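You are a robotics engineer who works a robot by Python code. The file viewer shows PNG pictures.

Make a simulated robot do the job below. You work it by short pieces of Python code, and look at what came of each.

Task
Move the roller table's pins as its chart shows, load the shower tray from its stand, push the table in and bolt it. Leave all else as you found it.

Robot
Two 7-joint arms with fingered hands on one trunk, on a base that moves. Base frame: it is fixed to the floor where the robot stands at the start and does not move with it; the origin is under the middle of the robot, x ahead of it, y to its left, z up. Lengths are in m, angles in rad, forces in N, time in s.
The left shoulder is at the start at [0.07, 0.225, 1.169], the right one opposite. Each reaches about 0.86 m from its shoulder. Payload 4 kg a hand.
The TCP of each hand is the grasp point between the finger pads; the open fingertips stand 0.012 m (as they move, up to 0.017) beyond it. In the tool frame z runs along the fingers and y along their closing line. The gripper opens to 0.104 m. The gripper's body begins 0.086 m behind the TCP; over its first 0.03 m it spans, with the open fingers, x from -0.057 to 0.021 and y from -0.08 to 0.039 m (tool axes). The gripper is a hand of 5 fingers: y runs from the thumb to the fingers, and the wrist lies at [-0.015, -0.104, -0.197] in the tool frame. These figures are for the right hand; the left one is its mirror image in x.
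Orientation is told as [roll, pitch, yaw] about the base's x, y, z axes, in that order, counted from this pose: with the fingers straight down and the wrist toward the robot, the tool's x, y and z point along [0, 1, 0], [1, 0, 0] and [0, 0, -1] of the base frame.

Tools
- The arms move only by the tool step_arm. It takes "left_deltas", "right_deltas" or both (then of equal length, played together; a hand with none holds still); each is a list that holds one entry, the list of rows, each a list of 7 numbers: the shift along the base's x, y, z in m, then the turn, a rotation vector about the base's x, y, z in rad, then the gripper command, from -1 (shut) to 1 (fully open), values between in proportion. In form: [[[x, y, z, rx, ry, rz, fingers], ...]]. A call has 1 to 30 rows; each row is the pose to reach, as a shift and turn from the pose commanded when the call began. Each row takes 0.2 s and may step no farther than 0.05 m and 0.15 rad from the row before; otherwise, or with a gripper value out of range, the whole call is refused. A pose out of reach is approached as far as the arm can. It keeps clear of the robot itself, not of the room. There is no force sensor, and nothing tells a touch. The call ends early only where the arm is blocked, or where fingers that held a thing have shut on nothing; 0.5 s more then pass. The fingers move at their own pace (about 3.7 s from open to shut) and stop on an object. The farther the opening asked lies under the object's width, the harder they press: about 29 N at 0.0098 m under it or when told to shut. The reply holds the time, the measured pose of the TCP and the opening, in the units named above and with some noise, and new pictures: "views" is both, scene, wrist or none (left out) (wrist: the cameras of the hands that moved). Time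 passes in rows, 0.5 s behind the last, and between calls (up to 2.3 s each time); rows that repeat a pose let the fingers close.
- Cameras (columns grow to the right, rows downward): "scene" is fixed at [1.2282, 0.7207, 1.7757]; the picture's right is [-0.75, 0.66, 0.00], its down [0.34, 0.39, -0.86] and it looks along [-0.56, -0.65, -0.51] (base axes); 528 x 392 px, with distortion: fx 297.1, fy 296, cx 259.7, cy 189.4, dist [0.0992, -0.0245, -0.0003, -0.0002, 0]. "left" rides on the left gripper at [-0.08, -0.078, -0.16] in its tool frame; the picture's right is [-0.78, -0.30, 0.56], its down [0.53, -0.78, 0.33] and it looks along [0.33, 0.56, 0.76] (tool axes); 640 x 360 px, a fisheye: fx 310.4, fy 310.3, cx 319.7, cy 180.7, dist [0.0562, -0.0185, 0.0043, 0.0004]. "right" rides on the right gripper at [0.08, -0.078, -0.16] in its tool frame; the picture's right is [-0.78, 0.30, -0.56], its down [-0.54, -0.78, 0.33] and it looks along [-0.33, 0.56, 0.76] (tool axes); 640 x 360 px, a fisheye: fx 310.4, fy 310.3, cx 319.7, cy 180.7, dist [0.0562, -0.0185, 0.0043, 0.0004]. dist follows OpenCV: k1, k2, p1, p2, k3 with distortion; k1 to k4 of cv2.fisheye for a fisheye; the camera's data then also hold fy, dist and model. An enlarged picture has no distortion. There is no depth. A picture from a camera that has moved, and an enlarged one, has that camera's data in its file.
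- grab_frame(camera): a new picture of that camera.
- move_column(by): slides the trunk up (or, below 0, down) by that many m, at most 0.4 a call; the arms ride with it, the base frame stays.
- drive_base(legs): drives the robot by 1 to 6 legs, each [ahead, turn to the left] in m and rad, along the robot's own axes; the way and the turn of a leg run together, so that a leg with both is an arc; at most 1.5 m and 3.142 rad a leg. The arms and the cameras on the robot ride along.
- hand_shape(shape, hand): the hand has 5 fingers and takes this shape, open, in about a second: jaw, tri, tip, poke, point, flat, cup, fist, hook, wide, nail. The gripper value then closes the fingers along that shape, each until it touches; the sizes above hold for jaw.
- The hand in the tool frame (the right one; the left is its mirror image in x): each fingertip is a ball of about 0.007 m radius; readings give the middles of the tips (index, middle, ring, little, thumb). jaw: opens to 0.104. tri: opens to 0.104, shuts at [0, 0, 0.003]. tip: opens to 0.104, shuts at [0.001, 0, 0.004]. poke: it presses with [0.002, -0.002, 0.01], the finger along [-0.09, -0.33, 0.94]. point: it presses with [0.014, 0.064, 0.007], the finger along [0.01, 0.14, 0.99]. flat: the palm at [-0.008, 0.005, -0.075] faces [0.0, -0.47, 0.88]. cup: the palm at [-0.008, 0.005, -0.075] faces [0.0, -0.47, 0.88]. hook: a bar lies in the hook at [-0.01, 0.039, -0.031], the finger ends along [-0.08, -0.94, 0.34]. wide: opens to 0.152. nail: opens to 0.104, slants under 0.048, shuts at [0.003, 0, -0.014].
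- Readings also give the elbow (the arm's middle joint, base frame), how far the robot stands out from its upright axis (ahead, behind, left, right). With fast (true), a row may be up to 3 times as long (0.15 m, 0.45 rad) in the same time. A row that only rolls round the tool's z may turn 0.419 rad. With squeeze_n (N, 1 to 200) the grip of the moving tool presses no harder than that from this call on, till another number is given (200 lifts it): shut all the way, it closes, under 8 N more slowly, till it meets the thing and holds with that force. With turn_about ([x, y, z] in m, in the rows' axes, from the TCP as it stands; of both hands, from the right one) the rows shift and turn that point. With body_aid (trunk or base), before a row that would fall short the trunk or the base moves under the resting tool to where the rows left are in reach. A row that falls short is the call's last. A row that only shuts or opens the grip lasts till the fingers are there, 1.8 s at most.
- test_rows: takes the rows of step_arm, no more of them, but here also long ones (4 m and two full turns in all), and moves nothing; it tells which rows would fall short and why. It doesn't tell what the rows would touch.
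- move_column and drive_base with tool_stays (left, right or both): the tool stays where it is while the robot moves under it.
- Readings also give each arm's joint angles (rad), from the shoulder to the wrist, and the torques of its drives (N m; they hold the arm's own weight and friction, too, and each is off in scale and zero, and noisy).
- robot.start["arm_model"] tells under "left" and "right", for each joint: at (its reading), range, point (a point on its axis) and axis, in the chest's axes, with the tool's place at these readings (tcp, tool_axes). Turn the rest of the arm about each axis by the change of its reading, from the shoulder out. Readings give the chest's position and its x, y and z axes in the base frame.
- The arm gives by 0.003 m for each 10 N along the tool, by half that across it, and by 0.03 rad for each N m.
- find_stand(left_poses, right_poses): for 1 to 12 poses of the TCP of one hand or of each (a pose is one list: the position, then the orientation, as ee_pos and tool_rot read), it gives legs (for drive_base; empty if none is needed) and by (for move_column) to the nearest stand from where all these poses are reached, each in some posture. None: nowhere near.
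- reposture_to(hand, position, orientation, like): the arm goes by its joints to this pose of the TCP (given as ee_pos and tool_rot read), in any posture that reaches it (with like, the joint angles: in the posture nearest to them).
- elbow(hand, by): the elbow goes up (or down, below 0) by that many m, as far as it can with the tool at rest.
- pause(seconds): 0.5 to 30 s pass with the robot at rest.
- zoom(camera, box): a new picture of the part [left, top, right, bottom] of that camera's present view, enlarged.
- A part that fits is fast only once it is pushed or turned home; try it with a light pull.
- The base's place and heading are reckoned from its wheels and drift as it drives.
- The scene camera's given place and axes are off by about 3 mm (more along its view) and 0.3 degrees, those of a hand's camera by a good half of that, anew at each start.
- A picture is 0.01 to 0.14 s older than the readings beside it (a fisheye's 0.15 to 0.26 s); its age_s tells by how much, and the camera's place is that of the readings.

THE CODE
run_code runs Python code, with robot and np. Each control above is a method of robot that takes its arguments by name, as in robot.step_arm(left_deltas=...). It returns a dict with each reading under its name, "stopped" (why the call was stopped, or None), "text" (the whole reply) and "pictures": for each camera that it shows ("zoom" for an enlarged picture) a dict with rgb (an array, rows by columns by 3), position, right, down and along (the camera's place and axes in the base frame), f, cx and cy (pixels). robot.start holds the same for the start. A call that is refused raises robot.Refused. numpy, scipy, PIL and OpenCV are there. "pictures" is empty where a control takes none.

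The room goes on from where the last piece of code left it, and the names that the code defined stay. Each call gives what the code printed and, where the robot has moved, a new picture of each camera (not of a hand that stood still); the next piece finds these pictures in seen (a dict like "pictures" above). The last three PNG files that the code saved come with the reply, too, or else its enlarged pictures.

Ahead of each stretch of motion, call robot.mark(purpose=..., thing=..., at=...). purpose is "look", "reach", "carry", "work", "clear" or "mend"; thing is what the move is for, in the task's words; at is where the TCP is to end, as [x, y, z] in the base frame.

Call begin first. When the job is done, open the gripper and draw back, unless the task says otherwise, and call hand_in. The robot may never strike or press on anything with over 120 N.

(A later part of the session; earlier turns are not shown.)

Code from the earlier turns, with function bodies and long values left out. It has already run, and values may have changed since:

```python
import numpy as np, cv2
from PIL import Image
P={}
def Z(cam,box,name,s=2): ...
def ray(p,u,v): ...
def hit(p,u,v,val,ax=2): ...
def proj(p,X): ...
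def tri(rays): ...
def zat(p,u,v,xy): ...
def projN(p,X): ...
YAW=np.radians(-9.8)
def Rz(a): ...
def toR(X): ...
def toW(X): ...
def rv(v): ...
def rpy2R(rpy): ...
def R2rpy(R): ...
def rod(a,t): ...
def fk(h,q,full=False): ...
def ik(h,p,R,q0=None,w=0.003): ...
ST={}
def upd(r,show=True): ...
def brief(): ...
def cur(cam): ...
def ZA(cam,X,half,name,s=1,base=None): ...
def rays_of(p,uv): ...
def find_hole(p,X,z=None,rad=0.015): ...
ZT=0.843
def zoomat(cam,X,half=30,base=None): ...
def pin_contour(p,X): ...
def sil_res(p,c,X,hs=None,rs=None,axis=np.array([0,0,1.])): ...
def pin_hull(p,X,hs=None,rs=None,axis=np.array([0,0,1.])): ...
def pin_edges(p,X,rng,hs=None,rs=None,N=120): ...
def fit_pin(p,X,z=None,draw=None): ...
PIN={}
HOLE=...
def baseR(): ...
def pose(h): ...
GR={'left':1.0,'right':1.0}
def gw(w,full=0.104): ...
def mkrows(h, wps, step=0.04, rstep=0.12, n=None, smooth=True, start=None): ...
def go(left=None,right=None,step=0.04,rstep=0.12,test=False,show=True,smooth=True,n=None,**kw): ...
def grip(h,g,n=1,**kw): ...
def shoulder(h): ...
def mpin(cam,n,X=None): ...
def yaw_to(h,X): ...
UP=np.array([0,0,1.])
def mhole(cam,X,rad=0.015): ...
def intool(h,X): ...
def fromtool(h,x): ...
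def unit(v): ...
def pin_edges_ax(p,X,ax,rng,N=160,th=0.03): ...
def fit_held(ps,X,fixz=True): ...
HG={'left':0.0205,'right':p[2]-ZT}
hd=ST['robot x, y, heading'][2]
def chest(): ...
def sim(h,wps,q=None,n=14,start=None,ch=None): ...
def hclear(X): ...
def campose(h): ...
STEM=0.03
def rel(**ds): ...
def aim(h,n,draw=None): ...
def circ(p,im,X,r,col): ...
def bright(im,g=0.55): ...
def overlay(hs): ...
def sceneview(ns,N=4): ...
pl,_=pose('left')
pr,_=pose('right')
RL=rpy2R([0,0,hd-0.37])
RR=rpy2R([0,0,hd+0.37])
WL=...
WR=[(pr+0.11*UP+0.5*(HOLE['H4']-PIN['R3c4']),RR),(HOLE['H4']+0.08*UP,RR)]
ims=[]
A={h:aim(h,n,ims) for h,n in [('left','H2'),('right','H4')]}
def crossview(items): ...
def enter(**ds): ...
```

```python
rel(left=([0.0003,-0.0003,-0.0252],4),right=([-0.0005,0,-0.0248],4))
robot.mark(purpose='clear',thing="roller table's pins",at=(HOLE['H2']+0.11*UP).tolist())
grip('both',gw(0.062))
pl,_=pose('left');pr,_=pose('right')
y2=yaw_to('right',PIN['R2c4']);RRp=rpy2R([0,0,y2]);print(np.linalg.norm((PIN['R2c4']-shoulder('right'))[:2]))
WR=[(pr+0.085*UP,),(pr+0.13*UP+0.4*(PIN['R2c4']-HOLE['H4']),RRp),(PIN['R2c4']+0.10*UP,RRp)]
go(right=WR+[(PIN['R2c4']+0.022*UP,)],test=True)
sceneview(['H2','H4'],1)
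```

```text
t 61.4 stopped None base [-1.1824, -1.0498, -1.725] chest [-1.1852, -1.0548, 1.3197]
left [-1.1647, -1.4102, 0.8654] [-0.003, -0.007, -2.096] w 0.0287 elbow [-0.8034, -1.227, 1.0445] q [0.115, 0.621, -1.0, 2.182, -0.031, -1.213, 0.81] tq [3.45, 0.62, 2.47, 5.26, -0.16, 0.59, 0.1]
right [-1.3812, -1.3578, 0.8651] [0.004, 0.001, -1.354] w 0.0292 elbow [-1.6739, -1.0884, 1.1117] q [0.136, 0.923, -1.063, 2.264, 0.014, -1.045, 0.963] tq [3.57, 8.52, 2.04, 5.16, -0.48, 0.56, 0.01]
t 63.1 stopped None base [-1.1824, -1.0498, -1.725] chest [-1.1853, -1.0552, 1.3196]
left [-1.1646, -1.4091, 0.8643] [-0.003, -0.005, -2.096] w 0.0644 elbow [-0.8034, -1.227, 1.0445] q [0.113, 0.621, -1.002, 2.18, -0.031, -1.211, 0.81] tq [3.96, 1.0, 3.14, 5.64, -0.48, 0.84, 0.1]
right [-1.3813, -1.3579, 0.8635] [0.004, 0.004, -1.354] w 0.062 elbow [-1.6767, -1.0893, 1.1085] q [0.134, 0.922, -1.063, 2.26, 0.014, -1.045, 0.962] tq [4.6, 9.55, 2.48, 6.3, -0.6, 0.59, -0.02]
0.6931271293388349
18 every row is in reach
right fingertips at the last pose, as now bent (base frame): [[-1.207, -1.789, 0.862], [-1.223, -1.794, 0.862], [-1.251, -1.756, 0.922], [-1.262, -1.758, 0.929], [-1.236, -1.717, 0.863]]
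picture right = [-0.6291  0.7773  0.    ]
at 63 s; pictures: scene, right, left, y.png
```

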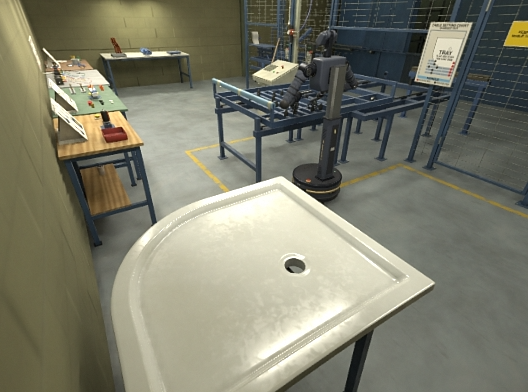

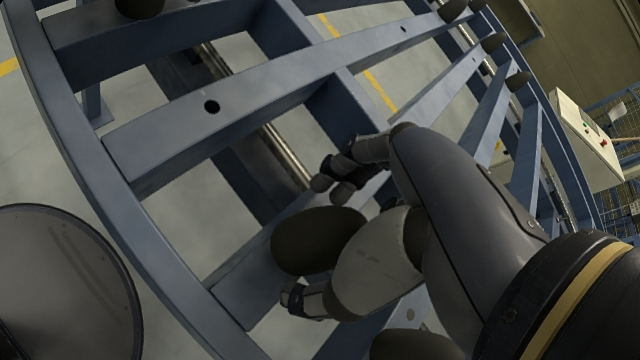

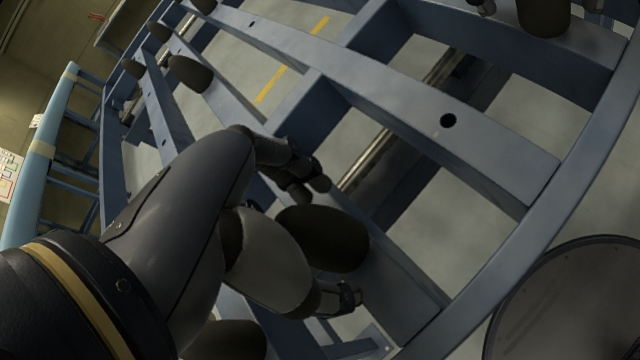

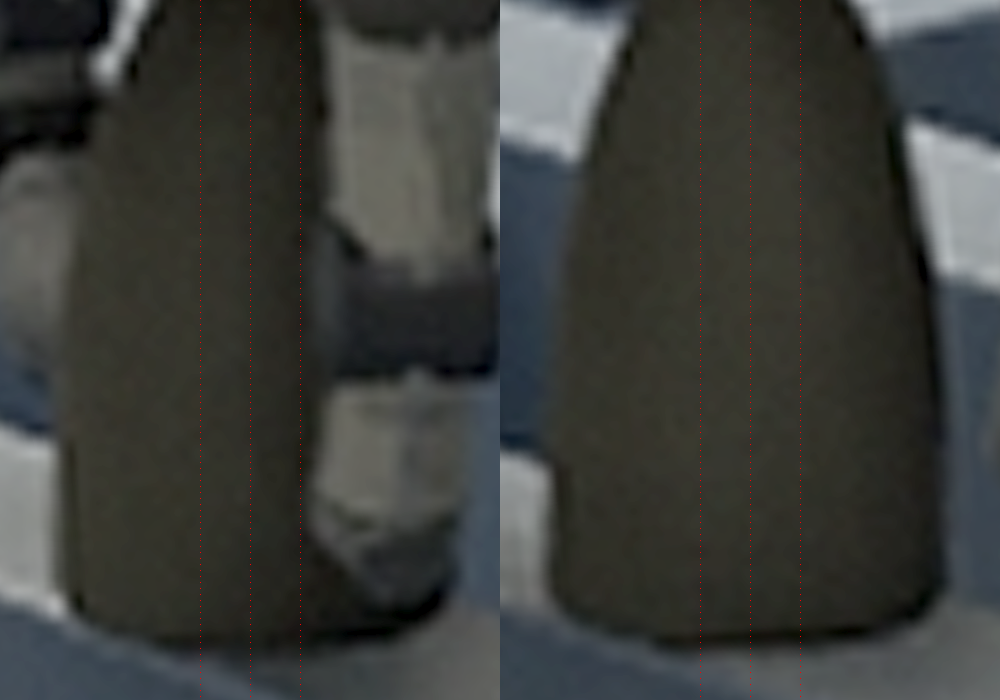

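```python
robot.mark(purpose='reach',thing="roller table's pins",at=(PIN['R2c4']+0.022*UP).tolist())
WL=[(pl+0.088*UP,),(toW([-0.76,-1.60,ZT+0.11]),rpy2R([0,0,hd-0.5]))]
print(min(hclear(x[2][3]) for x in sim('left',WL)))
go(left=WL,right=WR)
b,_=mpin('right','R2c4')
PIN['R2c4']=(2*b+PIN['R2c4'])/3
if np.linalg.norm(b-PIN['R2c4'])<0.003:
    go(right=[(PIN['R2c4']+0.022*UP,RRp)],step=0.03)
    grip('right',-1,squeeze_n=20);print(ST['right_fingertips'])
    HG['right']=(pose('right')[0][2]+campose('right')[0][2])/2-ZT
```

```text
0.12064942518445143
t 66.9 stopped None base [-1.1824, -1.0498, -1.725] chest [-1.1849, -1.0552, 1.3195]
left [-1.0234, -1.4466, 0.9539] [0.001, 0.0, -2.217] w 0.0644 elbow [-0.6743, -1.2349, 1.1989] q [0.098, 1.229, -0.689, 2.388, 0.534, -0.909, 0.651] tq [3.53, 5.34, 5.22, 3.03, -0.39, 0.94, 0.13]
right [-1.2256, -1.7554, 0.943] [0.004, 0.0, -1.286] w 0.062 elbow [-1.4153, -1.3881, 1.1754] q [1.089, -0.093, -1.107, 0.696, 0.688, -0.876, 0.342] tq [17.58, -3.03, 2.4, 4.9, -0.26, 1.03, 0.04]
right R2c4 [-0.9122 -1.9385  0.843 ] d [-3.6227  0.347 ] 0.09
t 69.3 stopped None base [-1.1824, -1.0498, -1.725] chest [-1.1852, -1.0563, 1.3206]
left [-1.0238, -1.4467, 0.9535] [0.001, 0.002, -2.217] w 0.0644 elbow [-0.6743, -1.2349, 1.1989] q [0.096, 1.227, -0.691, 2.384, 0.531, -0.909, 0.651] tq [3.86, 5.5, 5.49, 3.35, -0.29, 0.82, 0.09]
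right [-1.2272, -1.7537, 0.8655] [0.0, -0.001, -1.294] w 0.062 elbow [-1.3329, -1.3799, 1.1873] q [1.126, -0.333, -1.625, 0.084, 1.4, -0.515, 0.051] tq [17.81, -4.62, 0.34, 0.7, -0.07, 0.91, 0.03]
t 71.3 stopped None base [-1.1824, -1.0498, -1.725] chest [-1.1849, -1.055, 1.3187]
left [-1.0231, -1.4467, 0.9536] [0.001, 0.0, -2.217] w 0.0644 elbow [-0.6743, -1.2349, 1.1989] q [0.096, 1.227, -0.691, 2.384, 0.531, -0.909, 0.651] tq [3.83, 5.57, 5.46, 3.27, -0.3, 0.95, 0.1]
right [-1.2268, -1.7538, 0.8653] [0.0, -0.002, -1.294] w 0.0298 elbow [-1.3359, -1.3829, 1.1874] q [1.126, -0.33, -1.625, 0.089, 1.396, -0.513, 0.056] tq [17.53, -4.54, -0.02, 0.58, 0.0, 0.92, -0.06]
[[0.008, 0.022, 0.0043], [-0.0087, 0.0219, 0.0042], [-0.0248, -0.0079, -0.0618], [-0.0359, -0.0075, -0.0673], [0.0008, -0.0259, 0.0033]]
at 71 s; pictures: scene, right, left, 261_zoom.png
```

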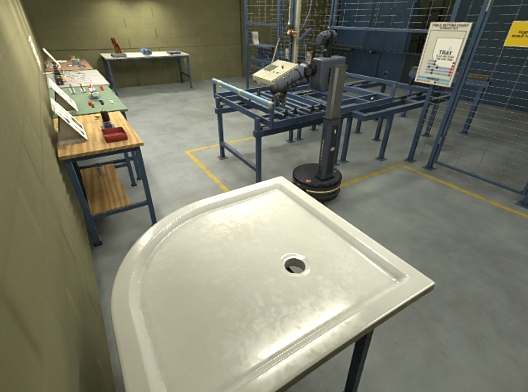

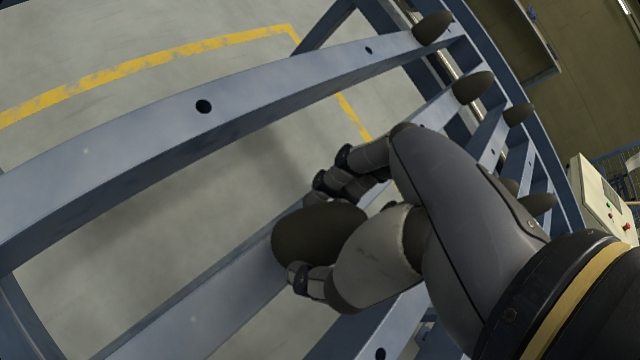

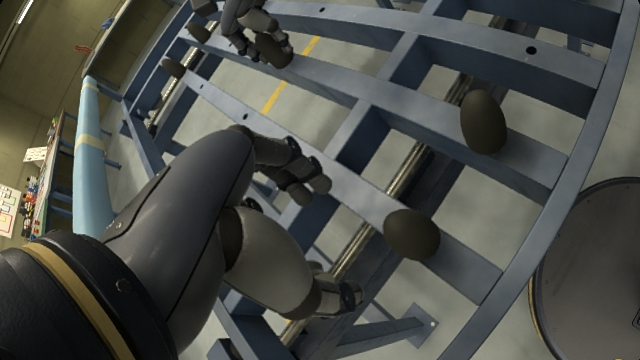

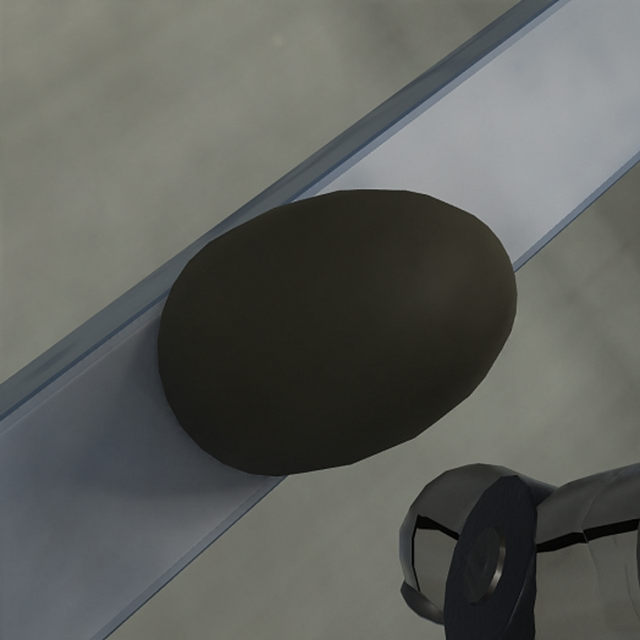

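```python
robot.mark(purpose='carry',thing="roller table's pins",at=(HOLE['H3']+0.022*UP).tolist())
pr,_=pose('right')
go(right=[(pr+0.05*UP,)],step=0.022,show=False)
H3,_,_=mhole('left',HOLE['H3']);print(H3-HOLE['H3'])
if ST['right_gripper_width']>0.026:
    go(right=[(pr+0.09*UP+0.5*(HOLE['H3']-PIN['R2c4']),RR),((H3+HOLE['H3'])/2+0.08*UP,RR)])
    ims=[];A={'right':aim('right','H3',ims)}
    d=A['right'][0]-A['right'][1]
    if np.linalg.norm(d[:2])<0.008:
        rel(right=(d+0.005*UP+[0,-0.001,0],3))
        overlay(['right']);sceneview(['H3'],3);crossview([('left',A['right'][0])])
```

```text
[0.0044 0.0034 0.    ]
t 75.4 stopped None base [-1.1824, -1.0498, -1.725] chest [-1.1851, -1.055, 1.3184]
left [-1.0232, -1.4467, 0.9535] [0.001, 0.002, -2.217] w 0.0644 elbow [-0.6743, -1.2349, 1.1989] q [0.096, 1.227, -0.691, 2.386, 0.532, -0.909, 0.653] tq [3.69, 5.34, 5.45, 3.34, -0.33, 0.9, 0.1]
right [-1.2698, -1.3908, 0.9238] [0.0, 0.0, -1.352] w 0.0294 elbow [-1.6134, -1.3121, 1.1682] q [1.051, 0.557, -1.883, 2.276, 0.195, -1.412, 1.559] tq [10.69, 0.71, 4.29, 4.32, -0.88, 0.21, -0.07]
right H3 base [-0.0013  0.0004  0.0222] ax [ 0.0133  0.0017 -0.9999] hole-tip mm [ -2.3581   3.9947 -28.0976] d 0.011752490196246516
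t 76.4 stopped None base [-1.1824, -1.0498, -1.725] chest [-1.1852, -1.0549, 1.3184]
left [-1.0233, -1.4466, 0.9536] [0.001, 0.002, -2.217] w 0.0644 elbow [-0.6743, -1.2349, 1.1989] q [0.096, 1.227, -0.691, 2.386, 0.532, -0.909, 0.653] tq [3.91, 5.71, 5.42, 3.26, -0.31, 0.92, 0.09]
right [-1.273, -1.3877, 0.9002] [0.0, 0.001, -1.352] w 0.0294 elbow [-1.6142, -1.3032, 1.1604] q [1.005, 0.567, -1.908, 2.231, 0.134, -1.368, 1.562] tq [9.84, 1.66, 3.77, 4.99, -1.07, -0.02, 0.04]
picture right = [-0.6515  0.7587  0.    ]
left right = [-0.2131  0.977   0.    ] dir [-0.6467 -0.141  -0.7496]
at 76 s; pictures: scene, right, x.png, y.png, z.png
```

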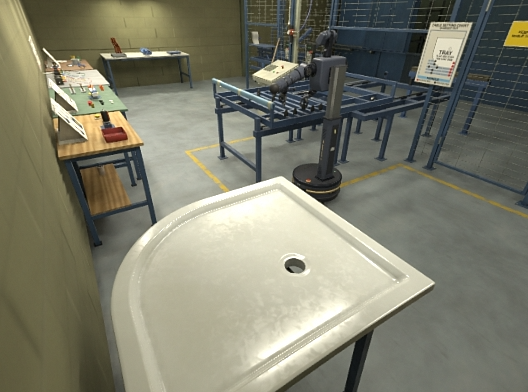

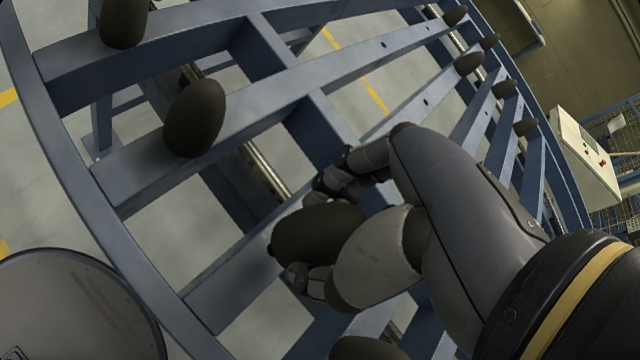

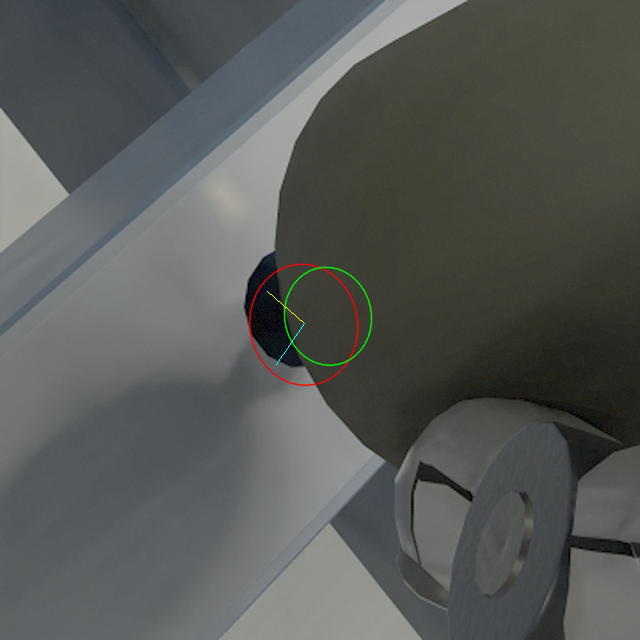

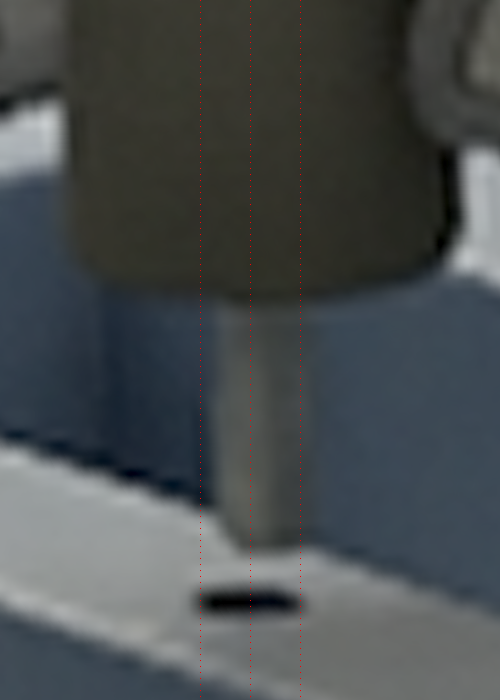

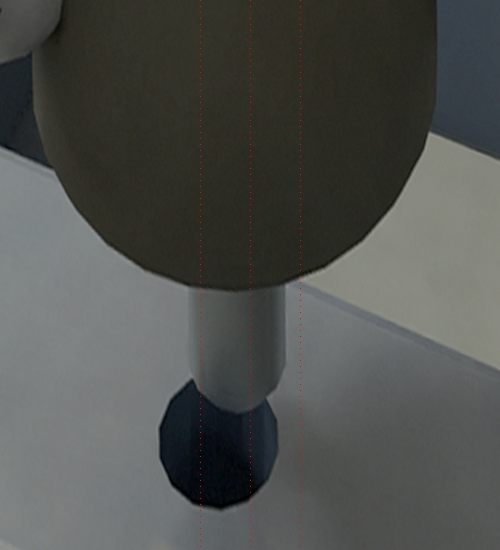

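```python
enter(right=[0.0002,-0.0018,-0.012])
crossview([('left',A['right'][0])])
```

```text
t 77.4 stopped None base [-1.1824, -1.0498, -1.725] chest [-1.1841, -1.0535, 1.3209]
left [-1.0213, -1.4458, 0.9546] [0.001, 0.0, -2.217] w 0.0644 elbow [-0.6743, -1.2349, 1.1989] q [0.096, 1.227, -0.691, 2.384, 0.531, -0.908, 0.651] tq [3.51, 5.24, 5.32, 2.95, -0.41, 1.06, 0.11]
right [-1.2715, -1.3905, 0.8927] [-0.001, -0.006, -1.352] w 0.0301 elbow [-1.6114, -1.3, 1.1589] q [0.993, 0.564, -1.906, 2.203, 0.119, -1.344, 1.56] tq [7.14, 2.99, 1.09, 1.66, 0.42, -0.19, -0.21]
left right = [-0.219   0.9757  0.    ] dir [-0.6454 -0.1448 -0.75  ]
at 77 s; pictures: scene, right, z.png
```

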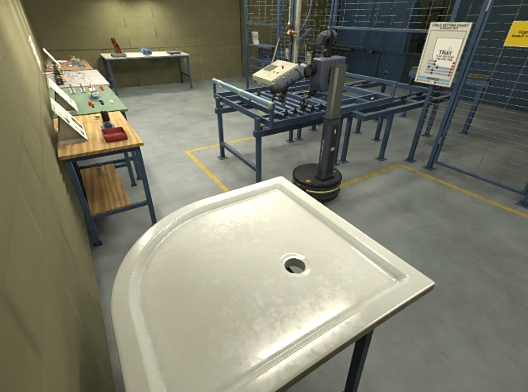

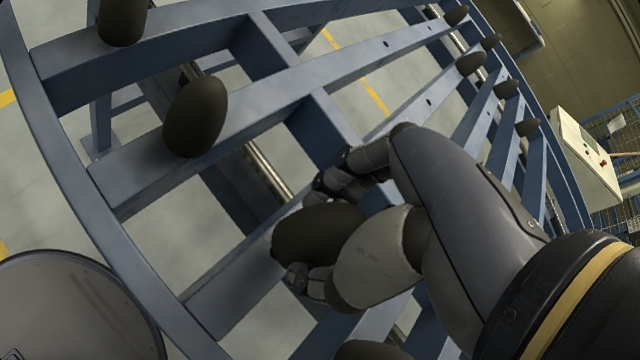

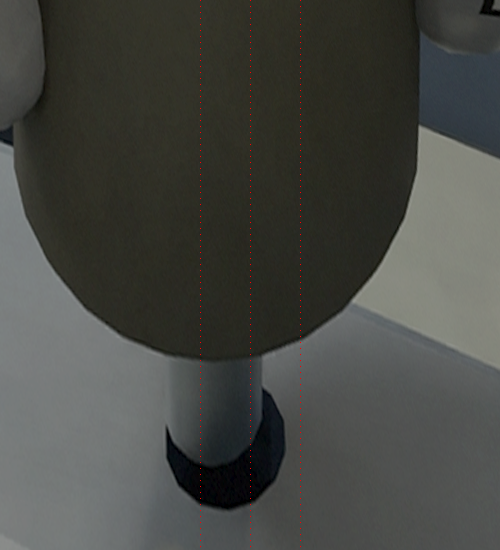

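```python
robot.mark(purpose='mend',thing="roller table's pins",at=(HOLE['H3']+0.022*UP).tolist())
upd(robot.step_arm(right_deltas=[[[0.0008,0.0006,0.005,0,0,0,-1],[0.0016,0.0012,0.005,0,0,0,-1],[0.0016,0.0012,0.002,0,0,0,-1],[0.0016,0.0012,0.0,0,0,0,-1]]]))
crossview([('left',A['right'][0])])
```

```text
t 78.4 stopped None base [-1.1824, -1.0498, -1.725] chest [-1.1841, -1.055, 1.3183]
left [-1.0213, -1.4462, 0.9546] [0.001, 0.0, -2.217] w 0.0644 elbow [-0.6743, -1.2349, 1.1989] q [0.098, 1.229, -0.689, 2.388, 0.532, -0.909, 0.653] tq [3.54, 5.22, 5.38, 2.91, -0.38, 1.03, 0.09]
right [-1.2688, -1.3913, 0.8937] [-0.001, -0.008, -1.354] w 0.0298 elbow [-1.6106, -1.3023, 1.1577] q [1.002, 0.552, -1.918, 2.204, 0.12, -1.354, 1.574] tq [7.57, 2.5, 1.45, 1.52, 0.47, 0.15, -0.15]
left right = [-0.2174  0.9761  0.    ] dir [-0.6455 -0.1438 -0.7501]
at 78 s; pictures: scene, z.png
```

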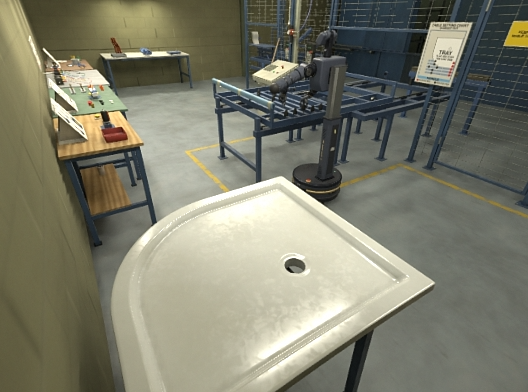

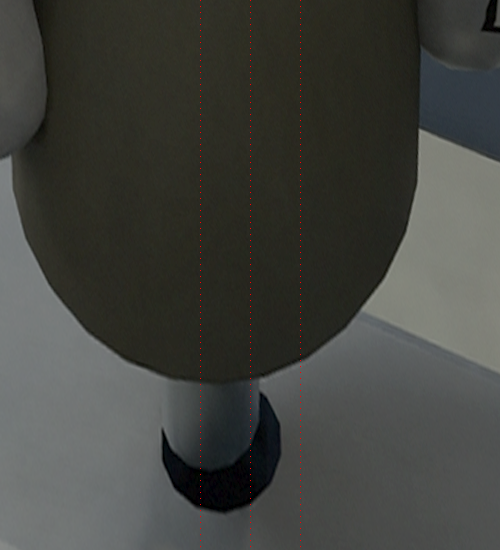

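```python
rel(right=([0,0,0.008],2))
p,R=campose('right');pz=zoomat('right',p,80);X,ax,ims=fit_held([pz],p-HG['right']*UP);print(R.T@(X-p),ax)
A['right']=(A['right'][0],X-STEM*ax,R.T@(X-STEM*ax-p))
overlay(['right']);sceneview(['H3'],3);crossview([('left',A['right'][0])])
```

```text
t 79.1 stopped None base [-1.1824, -1.0498, -1.725] chest [-1.1854, -1.0553, 1.3203]
left [-1.0219, -1.4477, 0.9531] [0.001, 0.002, -2.217] w 0.0644 elbow [-0.6759, -1.233, 1.1989] q [0.098, 1.229, -0.689, 2.388, 0.534, -0.911, 0.653] tq [4.18, 5.94, 5.57, 3.54, -0.25, 0.89, 0.11]
right [-1.2707, -1.3913, 0.8954] [-0.002, -0.001, -1.352] w 0.0296 elbow [-1.6103, -1.3056, 1.1595] q [1.007, 0.557, -1.913, 2.215, 0.134, -1.36, 1.567] tq [10.19, 2.06, 3.88, 4.92, -0.87, -0.05, -0.05]
[-0.0025 -0.0001  0.0222] [0.0609 0.022  0.9979]
picture right = [-0.6515  0.7587  0.    ]
left right = [-0.2104  0.9776  0.    ] dir [-0.6458 -0.139  -0.7507]
at 79 s; pictures: scene, x.png, y.png, z.png
```

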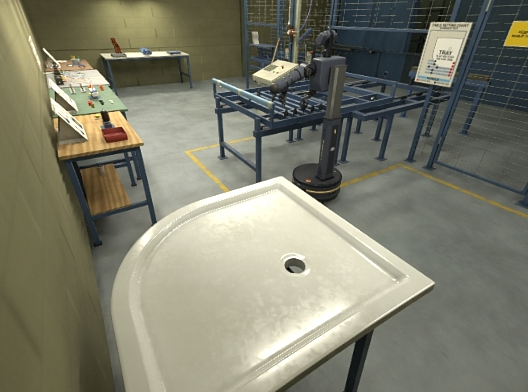

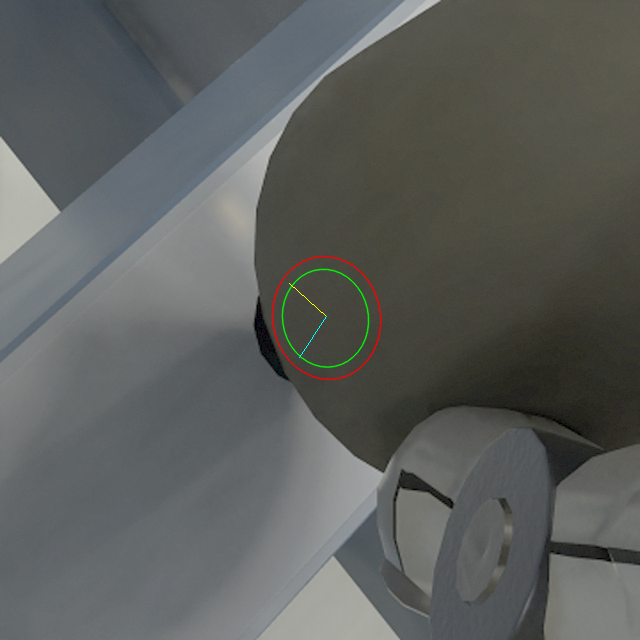

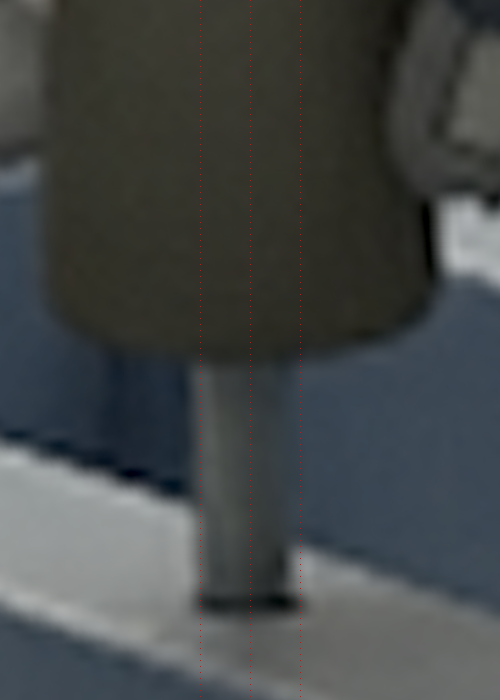

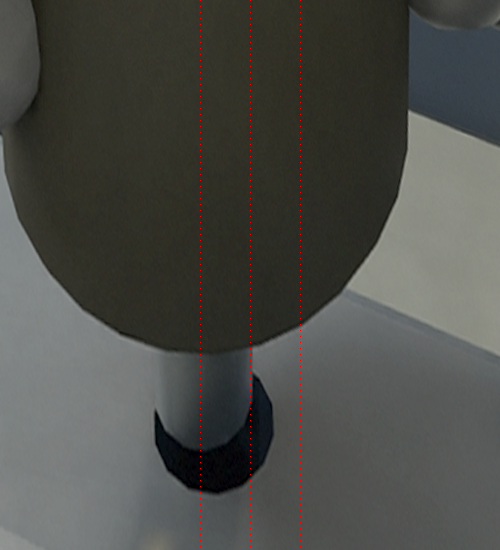

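```python
upd(robot.step_arm(right_deltas=[[[0,0,0.002,0,0,0,-1],[-0.0008,0.0007,0.002,0.018,-0.049,0,-1],[-0.0008,0.0007,0.0,0.018,-0.049,0,-1],[-0.0008,0.0007,-0.003,0.018,-0.049,0,-1]]]))
crossview([('left',A['right'][0])])
```

```text
t 80.4 stopped None base [-1.1824, -1.0498, -1.725] chest [-1.1856, -1.0548, 1.3186]
left [-1.0218, -1.4474, 0.9533] [0.001, 0.0, -2.217] w 0.0644 elbow [-0.6705, -1.2344, 1.1984] q [0.098, 1.229, -0.689, 2.388, 0.534, -0.909, 0.653] tq [3.62, 5.24, 5.43, 3.13, -0.34, 0.98, 0.11]
right [-1.2719, -1.3902, 0.8935] [0.048, 0.01, -1.351] w 0.0296 elbow [-1.6235, -1.2986, 1.1595] q [1.0, 0.595, -1.901, 2.215, 0.14, -1.288, 1.574] tq [9.09, 1.24, 3.2, 3.63, -0.68, -0.03, -0.06]
left right = [-0.2119  0.9773  0.    ] dir [-0.6458 -0.14   -0.7506]
at 80 s; pictures: scene, z.png
```

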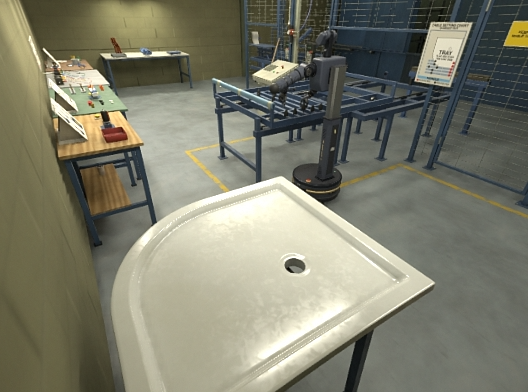

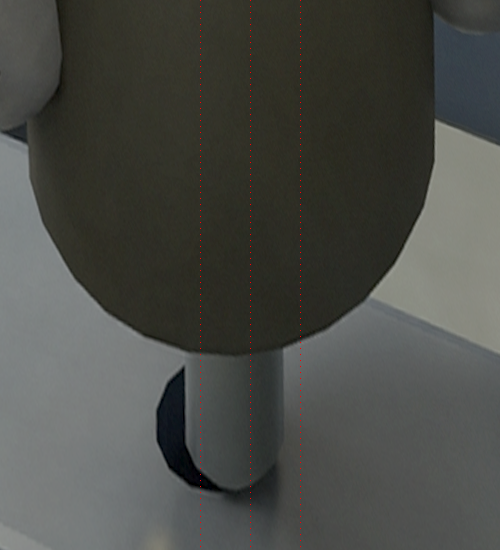

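```python
upd(robot.step_arm(right_deltas=[[[0,0,0.002,0,0,0,-1],[-0.001,-0.0016,0.002,0,0,0,-1],[-0.001,-0.0016,0.0,0,0,0,-1]]]))
crossview([('left',A['right'][0])])
```

```text
t 81.3 stopped None base [-1.1824, -1.0498, -1.725] chest [-1.1856, -1.0552, 1.3185]
left [-1.0219, -1.4476, 0.9533] [0.001, 0.0, -2.217] w 0.0644 elbow [-0.6705, -1.2344, 1.1984] q [0.098, 1.229, -0.689, 2.388, 0.534, -0.911, 0.653] tq [4.02, 5.96, 5.43, 3.27, -0.32, 0.96, 0.1]
right [-1.2729, -1.3892, 0.8929] [0.048, 0.01, -1.352] w 0.0296 elbow [-1.6226, -1.292, 1.1577] q [1.0, 0.597, -1.899, 2.211, 0.141, -1.285, 1.571] tq [9.66, 1.02, 3.73, 4.65, -1.01, 0.23, 0.04]
left right = [-0.2107  0.9776  0.    ] dir [-0.6458 -0.1392 -0.7507]
at 81 s; pictures: scene, z.png
```

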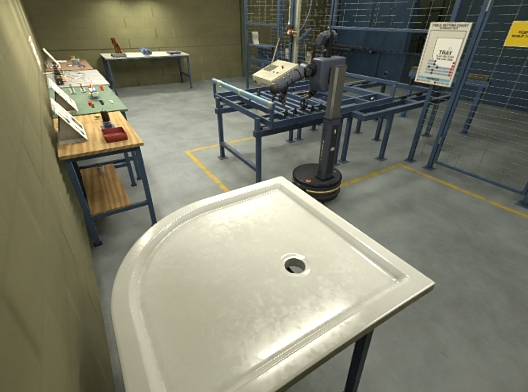

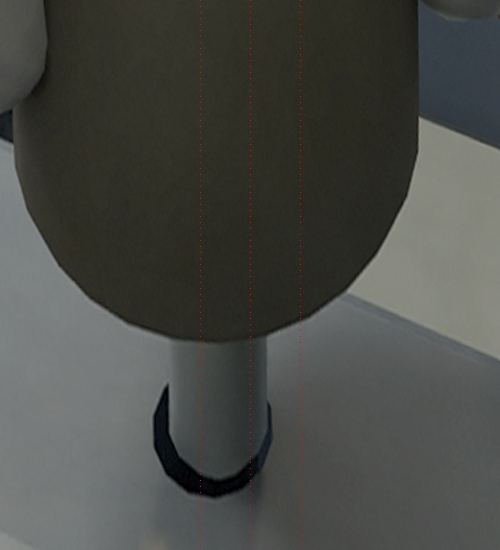

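```python
robot.mark(purpose='carry',thing="roller table's pins",at=(HOLE['H3']+0.022*UP).tolist())
rel(right=([0,-0.0002,-0.006],2))
if ST['right_joint torques'][3]>3.3:
    rel(right=([0,0,-0.0228],4))
sceneview(['H3'],1);crossview([('left',A['right'][0])])
```

```text
t 82.3 stopped None base [-1.1824, -1.0498, -1.725] chest [-1.1857, -1.0553, 1.3185]
left [-1.0219, -1.4477, 0.9532] [0.001, 0.002, -2.217] w 0.0644 elbow [-0.6705, -1.2344, 1.1984] q [0.098, 1.229, -0.689, 2.388, 0.534, -0.911, 0.653] tq [3.82, 5.44, 5.45, 3.32, -0.3, 0.92, 0.11]
right [-1.2722, -1.39, 0.8877] [0.048, 0.01, -1.351] w 0.0297 elbow [-1.6221, -1.2933, 1.1572] q [0.984, 0.593, -1.902, 2.194, 0.124, -1.272, 1.573] tq [9.48, 0.97, 3.8, 4.7, -0.9, 0.12, 0.03]
t 83.5 stopped None base [-1.1824, -1.0498, -1.725] chest [-1.1856, -1.0551, 1.3191]
left [-1.0219, -1.4476, 0.9533] [0.001, 0.0, -2.217] w 0.0644 elbow [-0.6705, -1.2344, 1.1984] q [0.096, 1.229, -0.691, 2.386, 0.532, -0.909, 0.653] tq [4.01, 5.82, 5.37, 3.12, -0.33, 0.99, 0.09]
right [-1.2734, -1.3901, 0.8641] [0.048, 0.01, -1.351] w 0.0293 elbow [-1.6157, -1.2927, 1.1503] q [0.958, 0.581, -1.929, 2.133, 0.082, -1.229, 1.593] tq [9.45, 1.7, 3.32, 4.29, -0.77, -0.04, -0.02]
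picture right = [-0.6515  0.7587  0.    ]
left right = [-0.2111  0.9775  0.    ] dir [-0.6458 -0.1395 -0.7506]
at 83 s; pictures: scene, right, y.png, z.png
```

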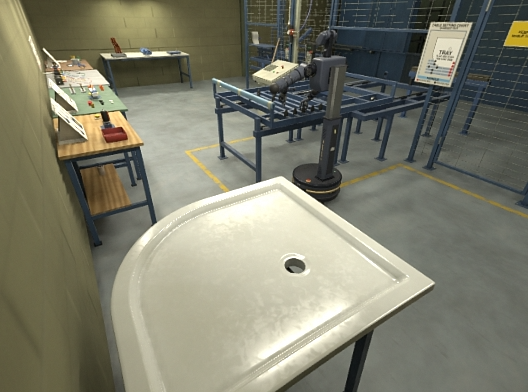

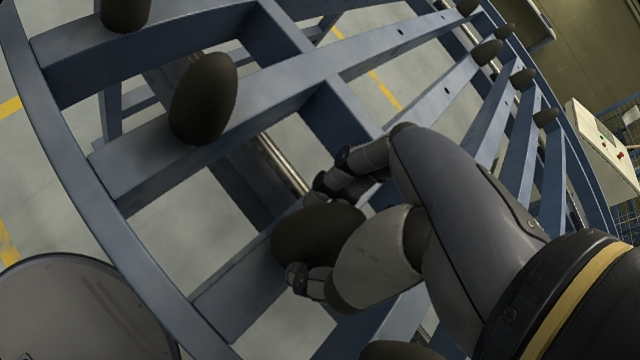

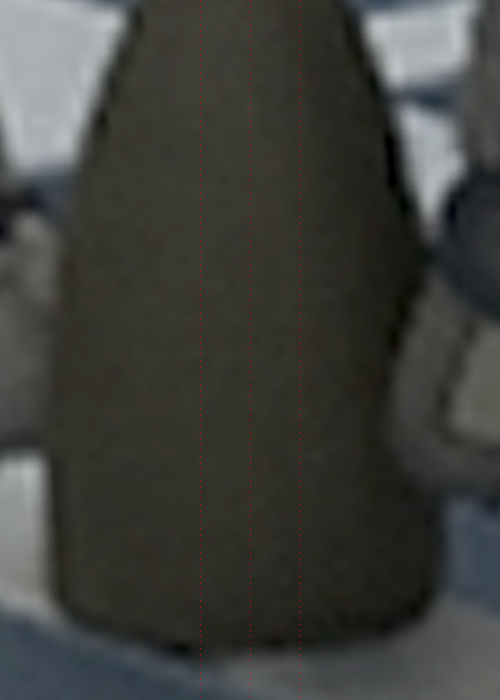

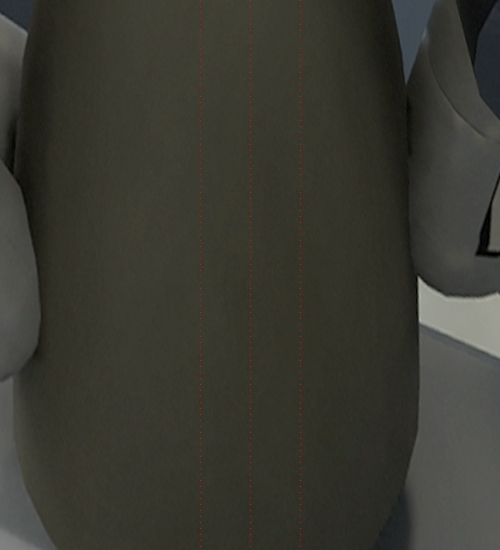

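```python
pr,_=pose('right');pl,_=pose('left')
def fromB(x):
    b=ST['robot x, y, heading'];return np.array([b[0],b[1],0])+Rz(b[2])@np.array(x,float)
def toB(X):
    b=ST['robot x, y, heading'];return Rz(-b[2])@(np.array(X,float)-[b[0],b[1],0])
robot.mark(purpose='clear',thing="roller table's pins",at=fromB([0.42,-0.2,1.0]).tolist())
grip('right',gw(0.062))
go(right=[(pr+0.085*UP,),(fromB([0.43,-0.2,1.0]),rpy2R([0,0,hd+0.2]))],left=[(fromB([0.41,0.22,1.0]),rpy2R([0,0,hd-0.5]))])
Z('left',[340,0,640,300],'c1',2);Z('right',[340,60,640,360],'c2',2);Z('scene',[250,60,340,127],'a1',2);
```

```text
t 85.2 stopped None base [-1.1824, -1.0498, -1.725] chest [-1.1856, -1.0552, 1.319]
left [-1.0218, -1.4476, 0.9532] [0.001, 0.0, -2.217] w 0.0644 elbow [-0.6705, -1.2344, 1.1984] q [0.096, 1.229, -0.691, 2.386, 0.532, -0.909, 0.653] tq [3.81, 5.55, 5.48, 3.21, -0.31, 0.96, 0.1]
right [-1.2738, -1.3902, 0.864] [0.048, 0.01, -1.352] w 0.0639 elbow [-1.6167, -1.2915, 1.1486] q [0.958, 0.581, -1.929, 2.133, 0.082, -1.229, 1.593] tq [9.72, 1.55, 3.57, 4.67, -0.8, 0.11, -0.03]
t 87.4 stopped None base [-1.1824, -1.0498, -1.725] chest [-1.186, -1.0548, 1.3185]
left [-1.0264, -1.4879, 1.0011] [0.003, 0.003, -2.226] w 0.0644 elbow [-0.6817, -1.259, 1.1977] q [0.3, 1.199, -0.651, 2.349, 0.782, -1.026, 0.529] tq [5.22, 5.66, 6.5, 2.49, -0.2, 0.88, 0.15]
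right [-1.4479, -1.4447, 1.0007] [0.004, -0.006, -1.523] w 0.0639 elbow [-1.7282, -1.1918, 1.278] q [1.325, 1.14, -1.796, 2.354, 0.525, -1.08, 1.312] tq [9.38, 2.71, 4.22, 2.5, -0.64, 0.19, -0.02]
at 87 s; pictures: scene, right, left, c1.png, c2.png, a1.png
```

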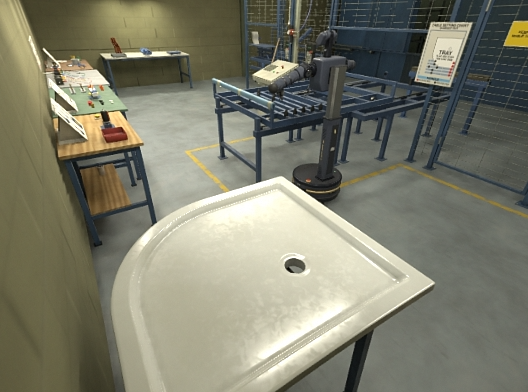

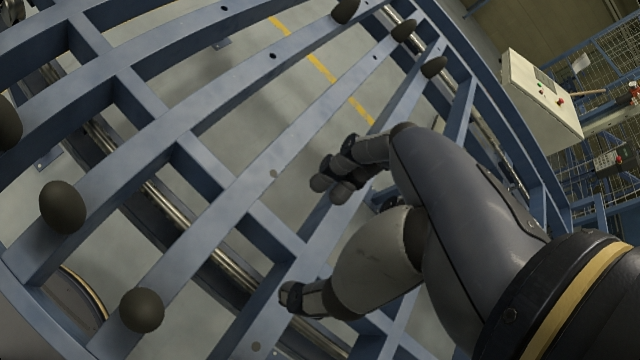

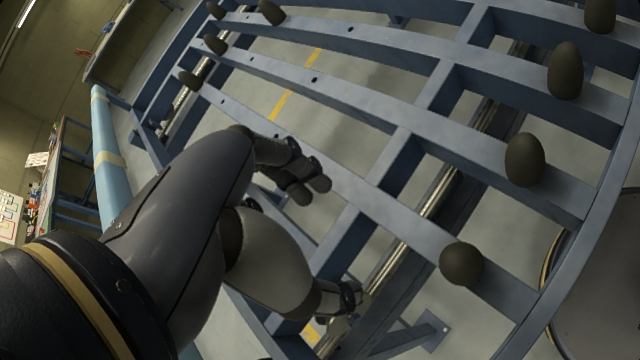

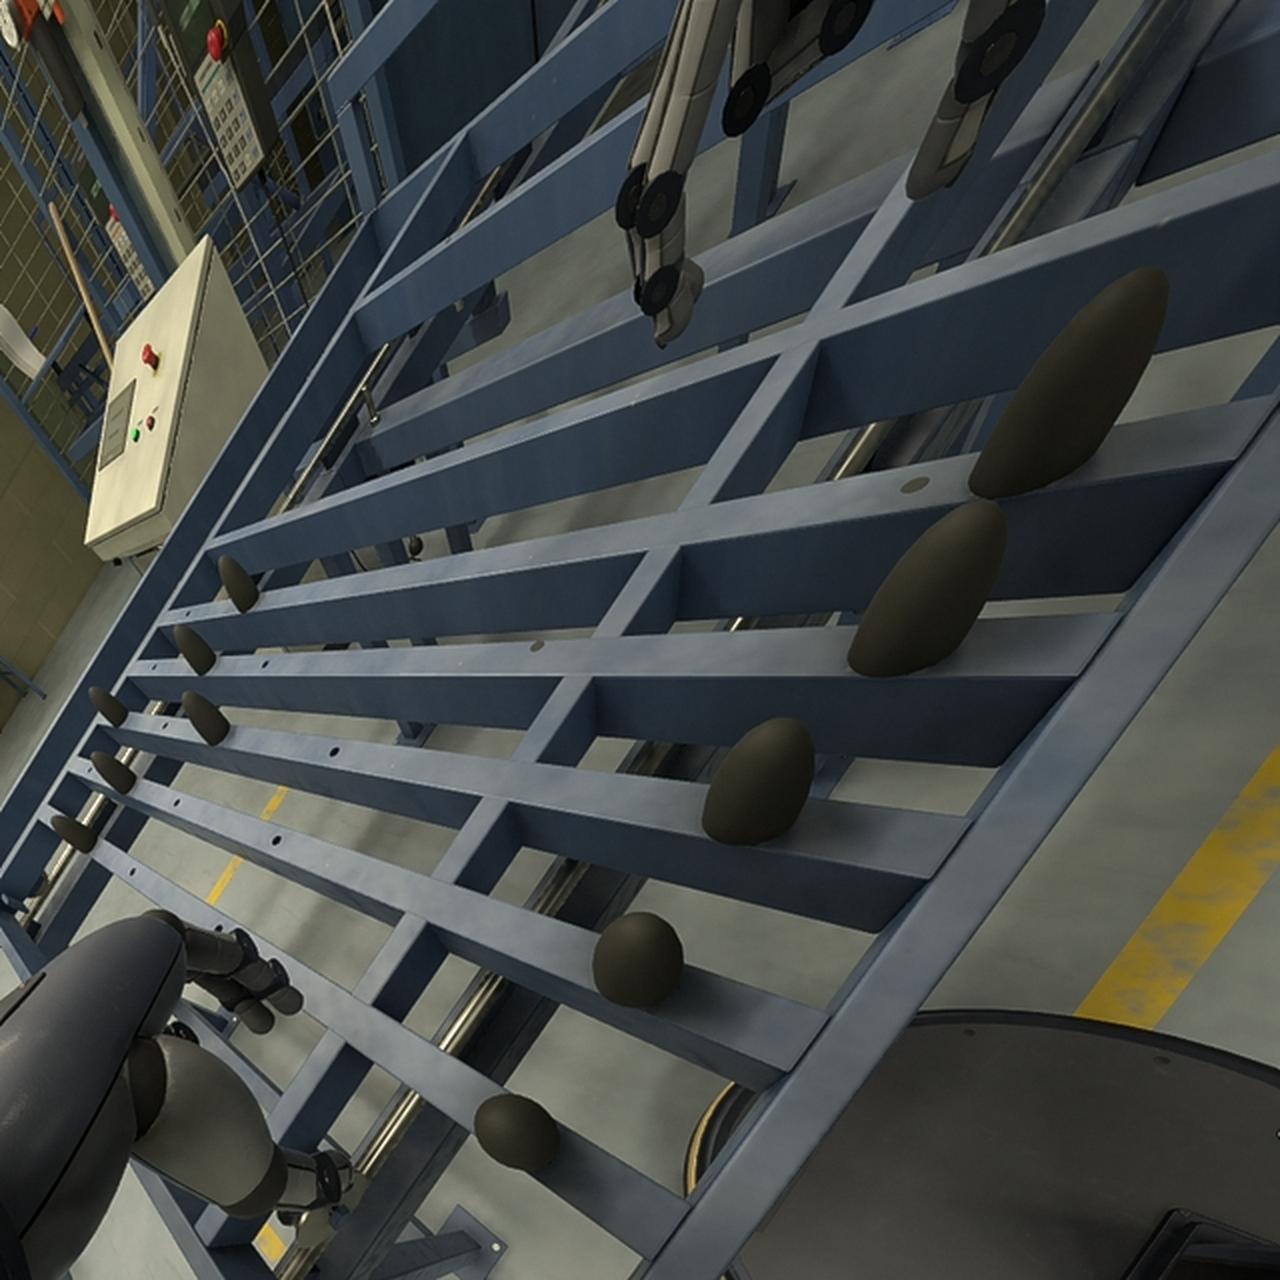

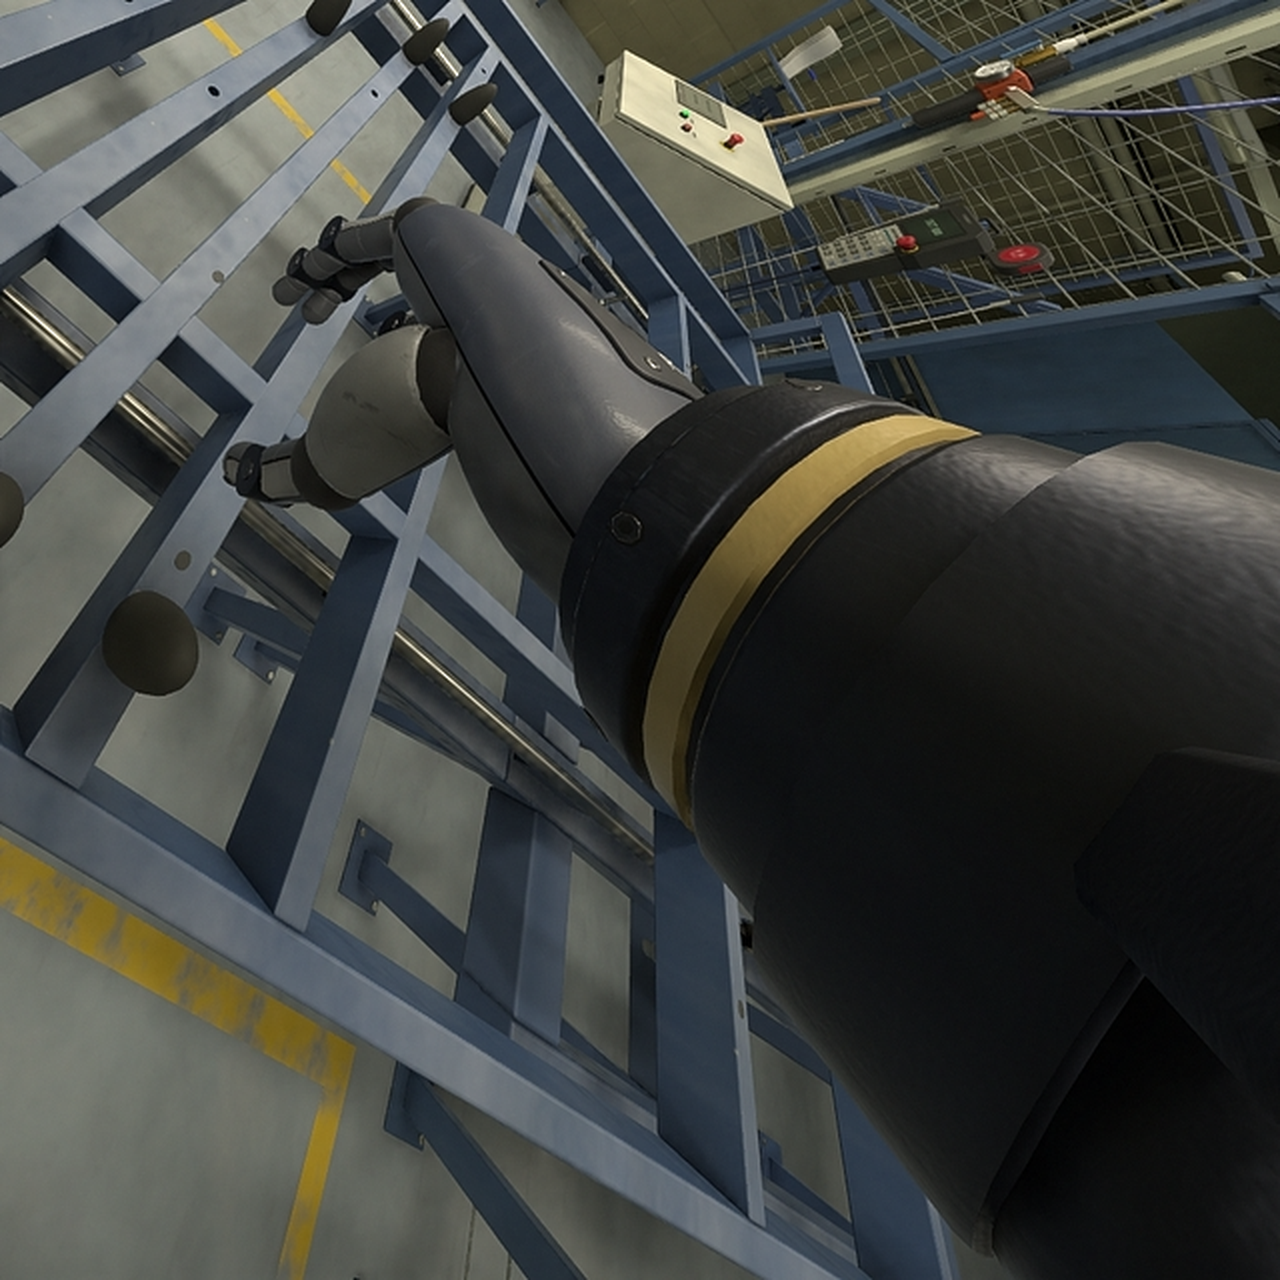

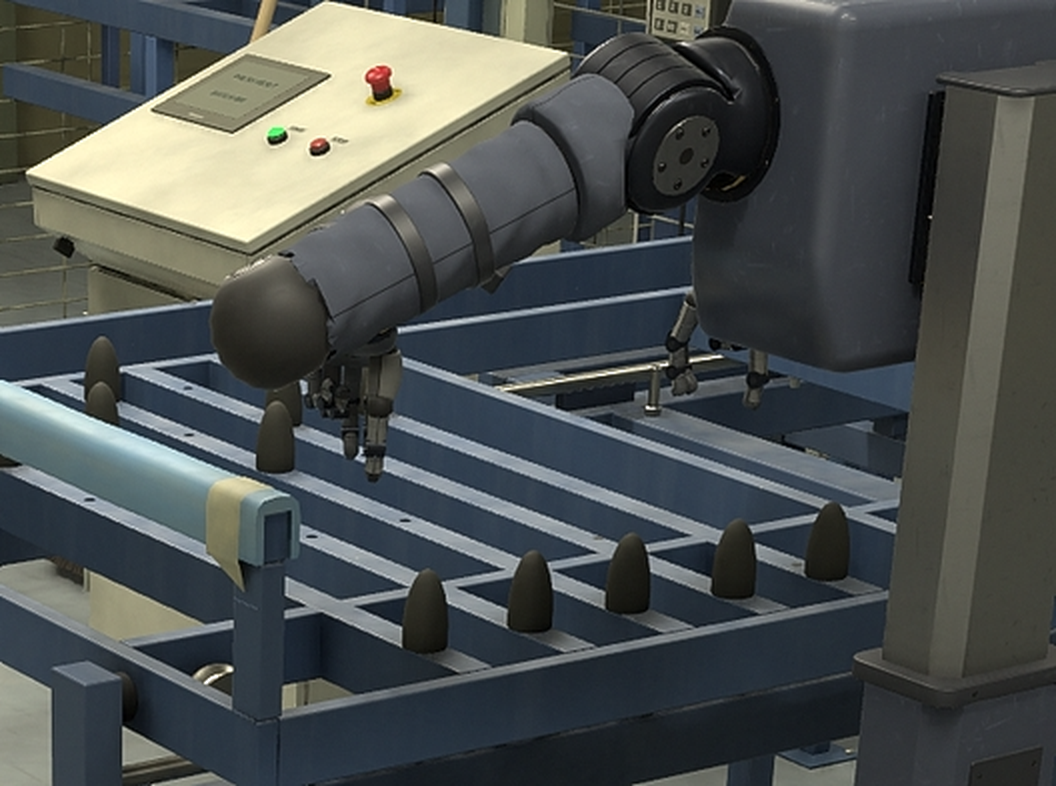

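```python
def topview(p,u0,u1,v0,v1,z,res=0.002,grid=0.1,fr=None):
    fr=fr or (lambda W:W@Rz(YAW).T)
    us=np.arange(u0,u1,res);vs=np.arange(v1,v0,-res);gu,gv=np.meshgrid(us,vs)
    W=fr(np.stack([gu,gv,gu*0+z],-1).reshape(-1,3));uv=projN(p,W).reshape(*gu.shape,2).astype(np.float32)
    im=cv2.remap(p['rgb'],uv[...,0],uv[...,1],cv2.INTER_LINEAR)
    if grid:
        for u in np.arange(np.ceil(u0/grid)*grid,u1,grid):
            x=int(round((u-u0)/res));
            if x<im.shape[1]: im[::5,x]=(255,60,60);cv2.putText(im,'%.2f'%u,(x+2,12),0,0.38,(255,255,0),1)
        for v in np.arange(np.ceil(v0/grid)*grid,v1,grid):
            y=int(round((v1-v)/res))
            if y<im.shape[0]: im[y,::5]=(255,60,60);cv2.putText(im,'%.2f'%v,(2,y-2),0,0.38,(255,255,0),1)
    return im
T1=dict(P['c1']);T2=dict(P['c2'])
Image.fromarray(np.vstack([topview(T1,-2.5,-0.5,-2.95,-1.4,ZT),topview(T2,-2.5,-0.5,-2.2,-1.2,ZT)])).save('x.png')
o,d=ray(T1,415,547);print(toR(o),toR(d));Xk=o+1.3*d;print(toR(Xk),proj(cur('left'),Xk),proj(cur('right'),Xk))
ch=Z('scene',[415,25,480,88],'chart',2)
Z('left',[270,0,370,100],'c1',2);
```

```text
[-0.7927 -1.5363  1.1602] [-0.6504 -0.6315 -0.4221]
[-1.6382 -2.3573  0.6115] [390.0509 -61.101 ] [440.6286 194.0704]
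at 87 s; pictures: x.png, chart.png, c1.png
```

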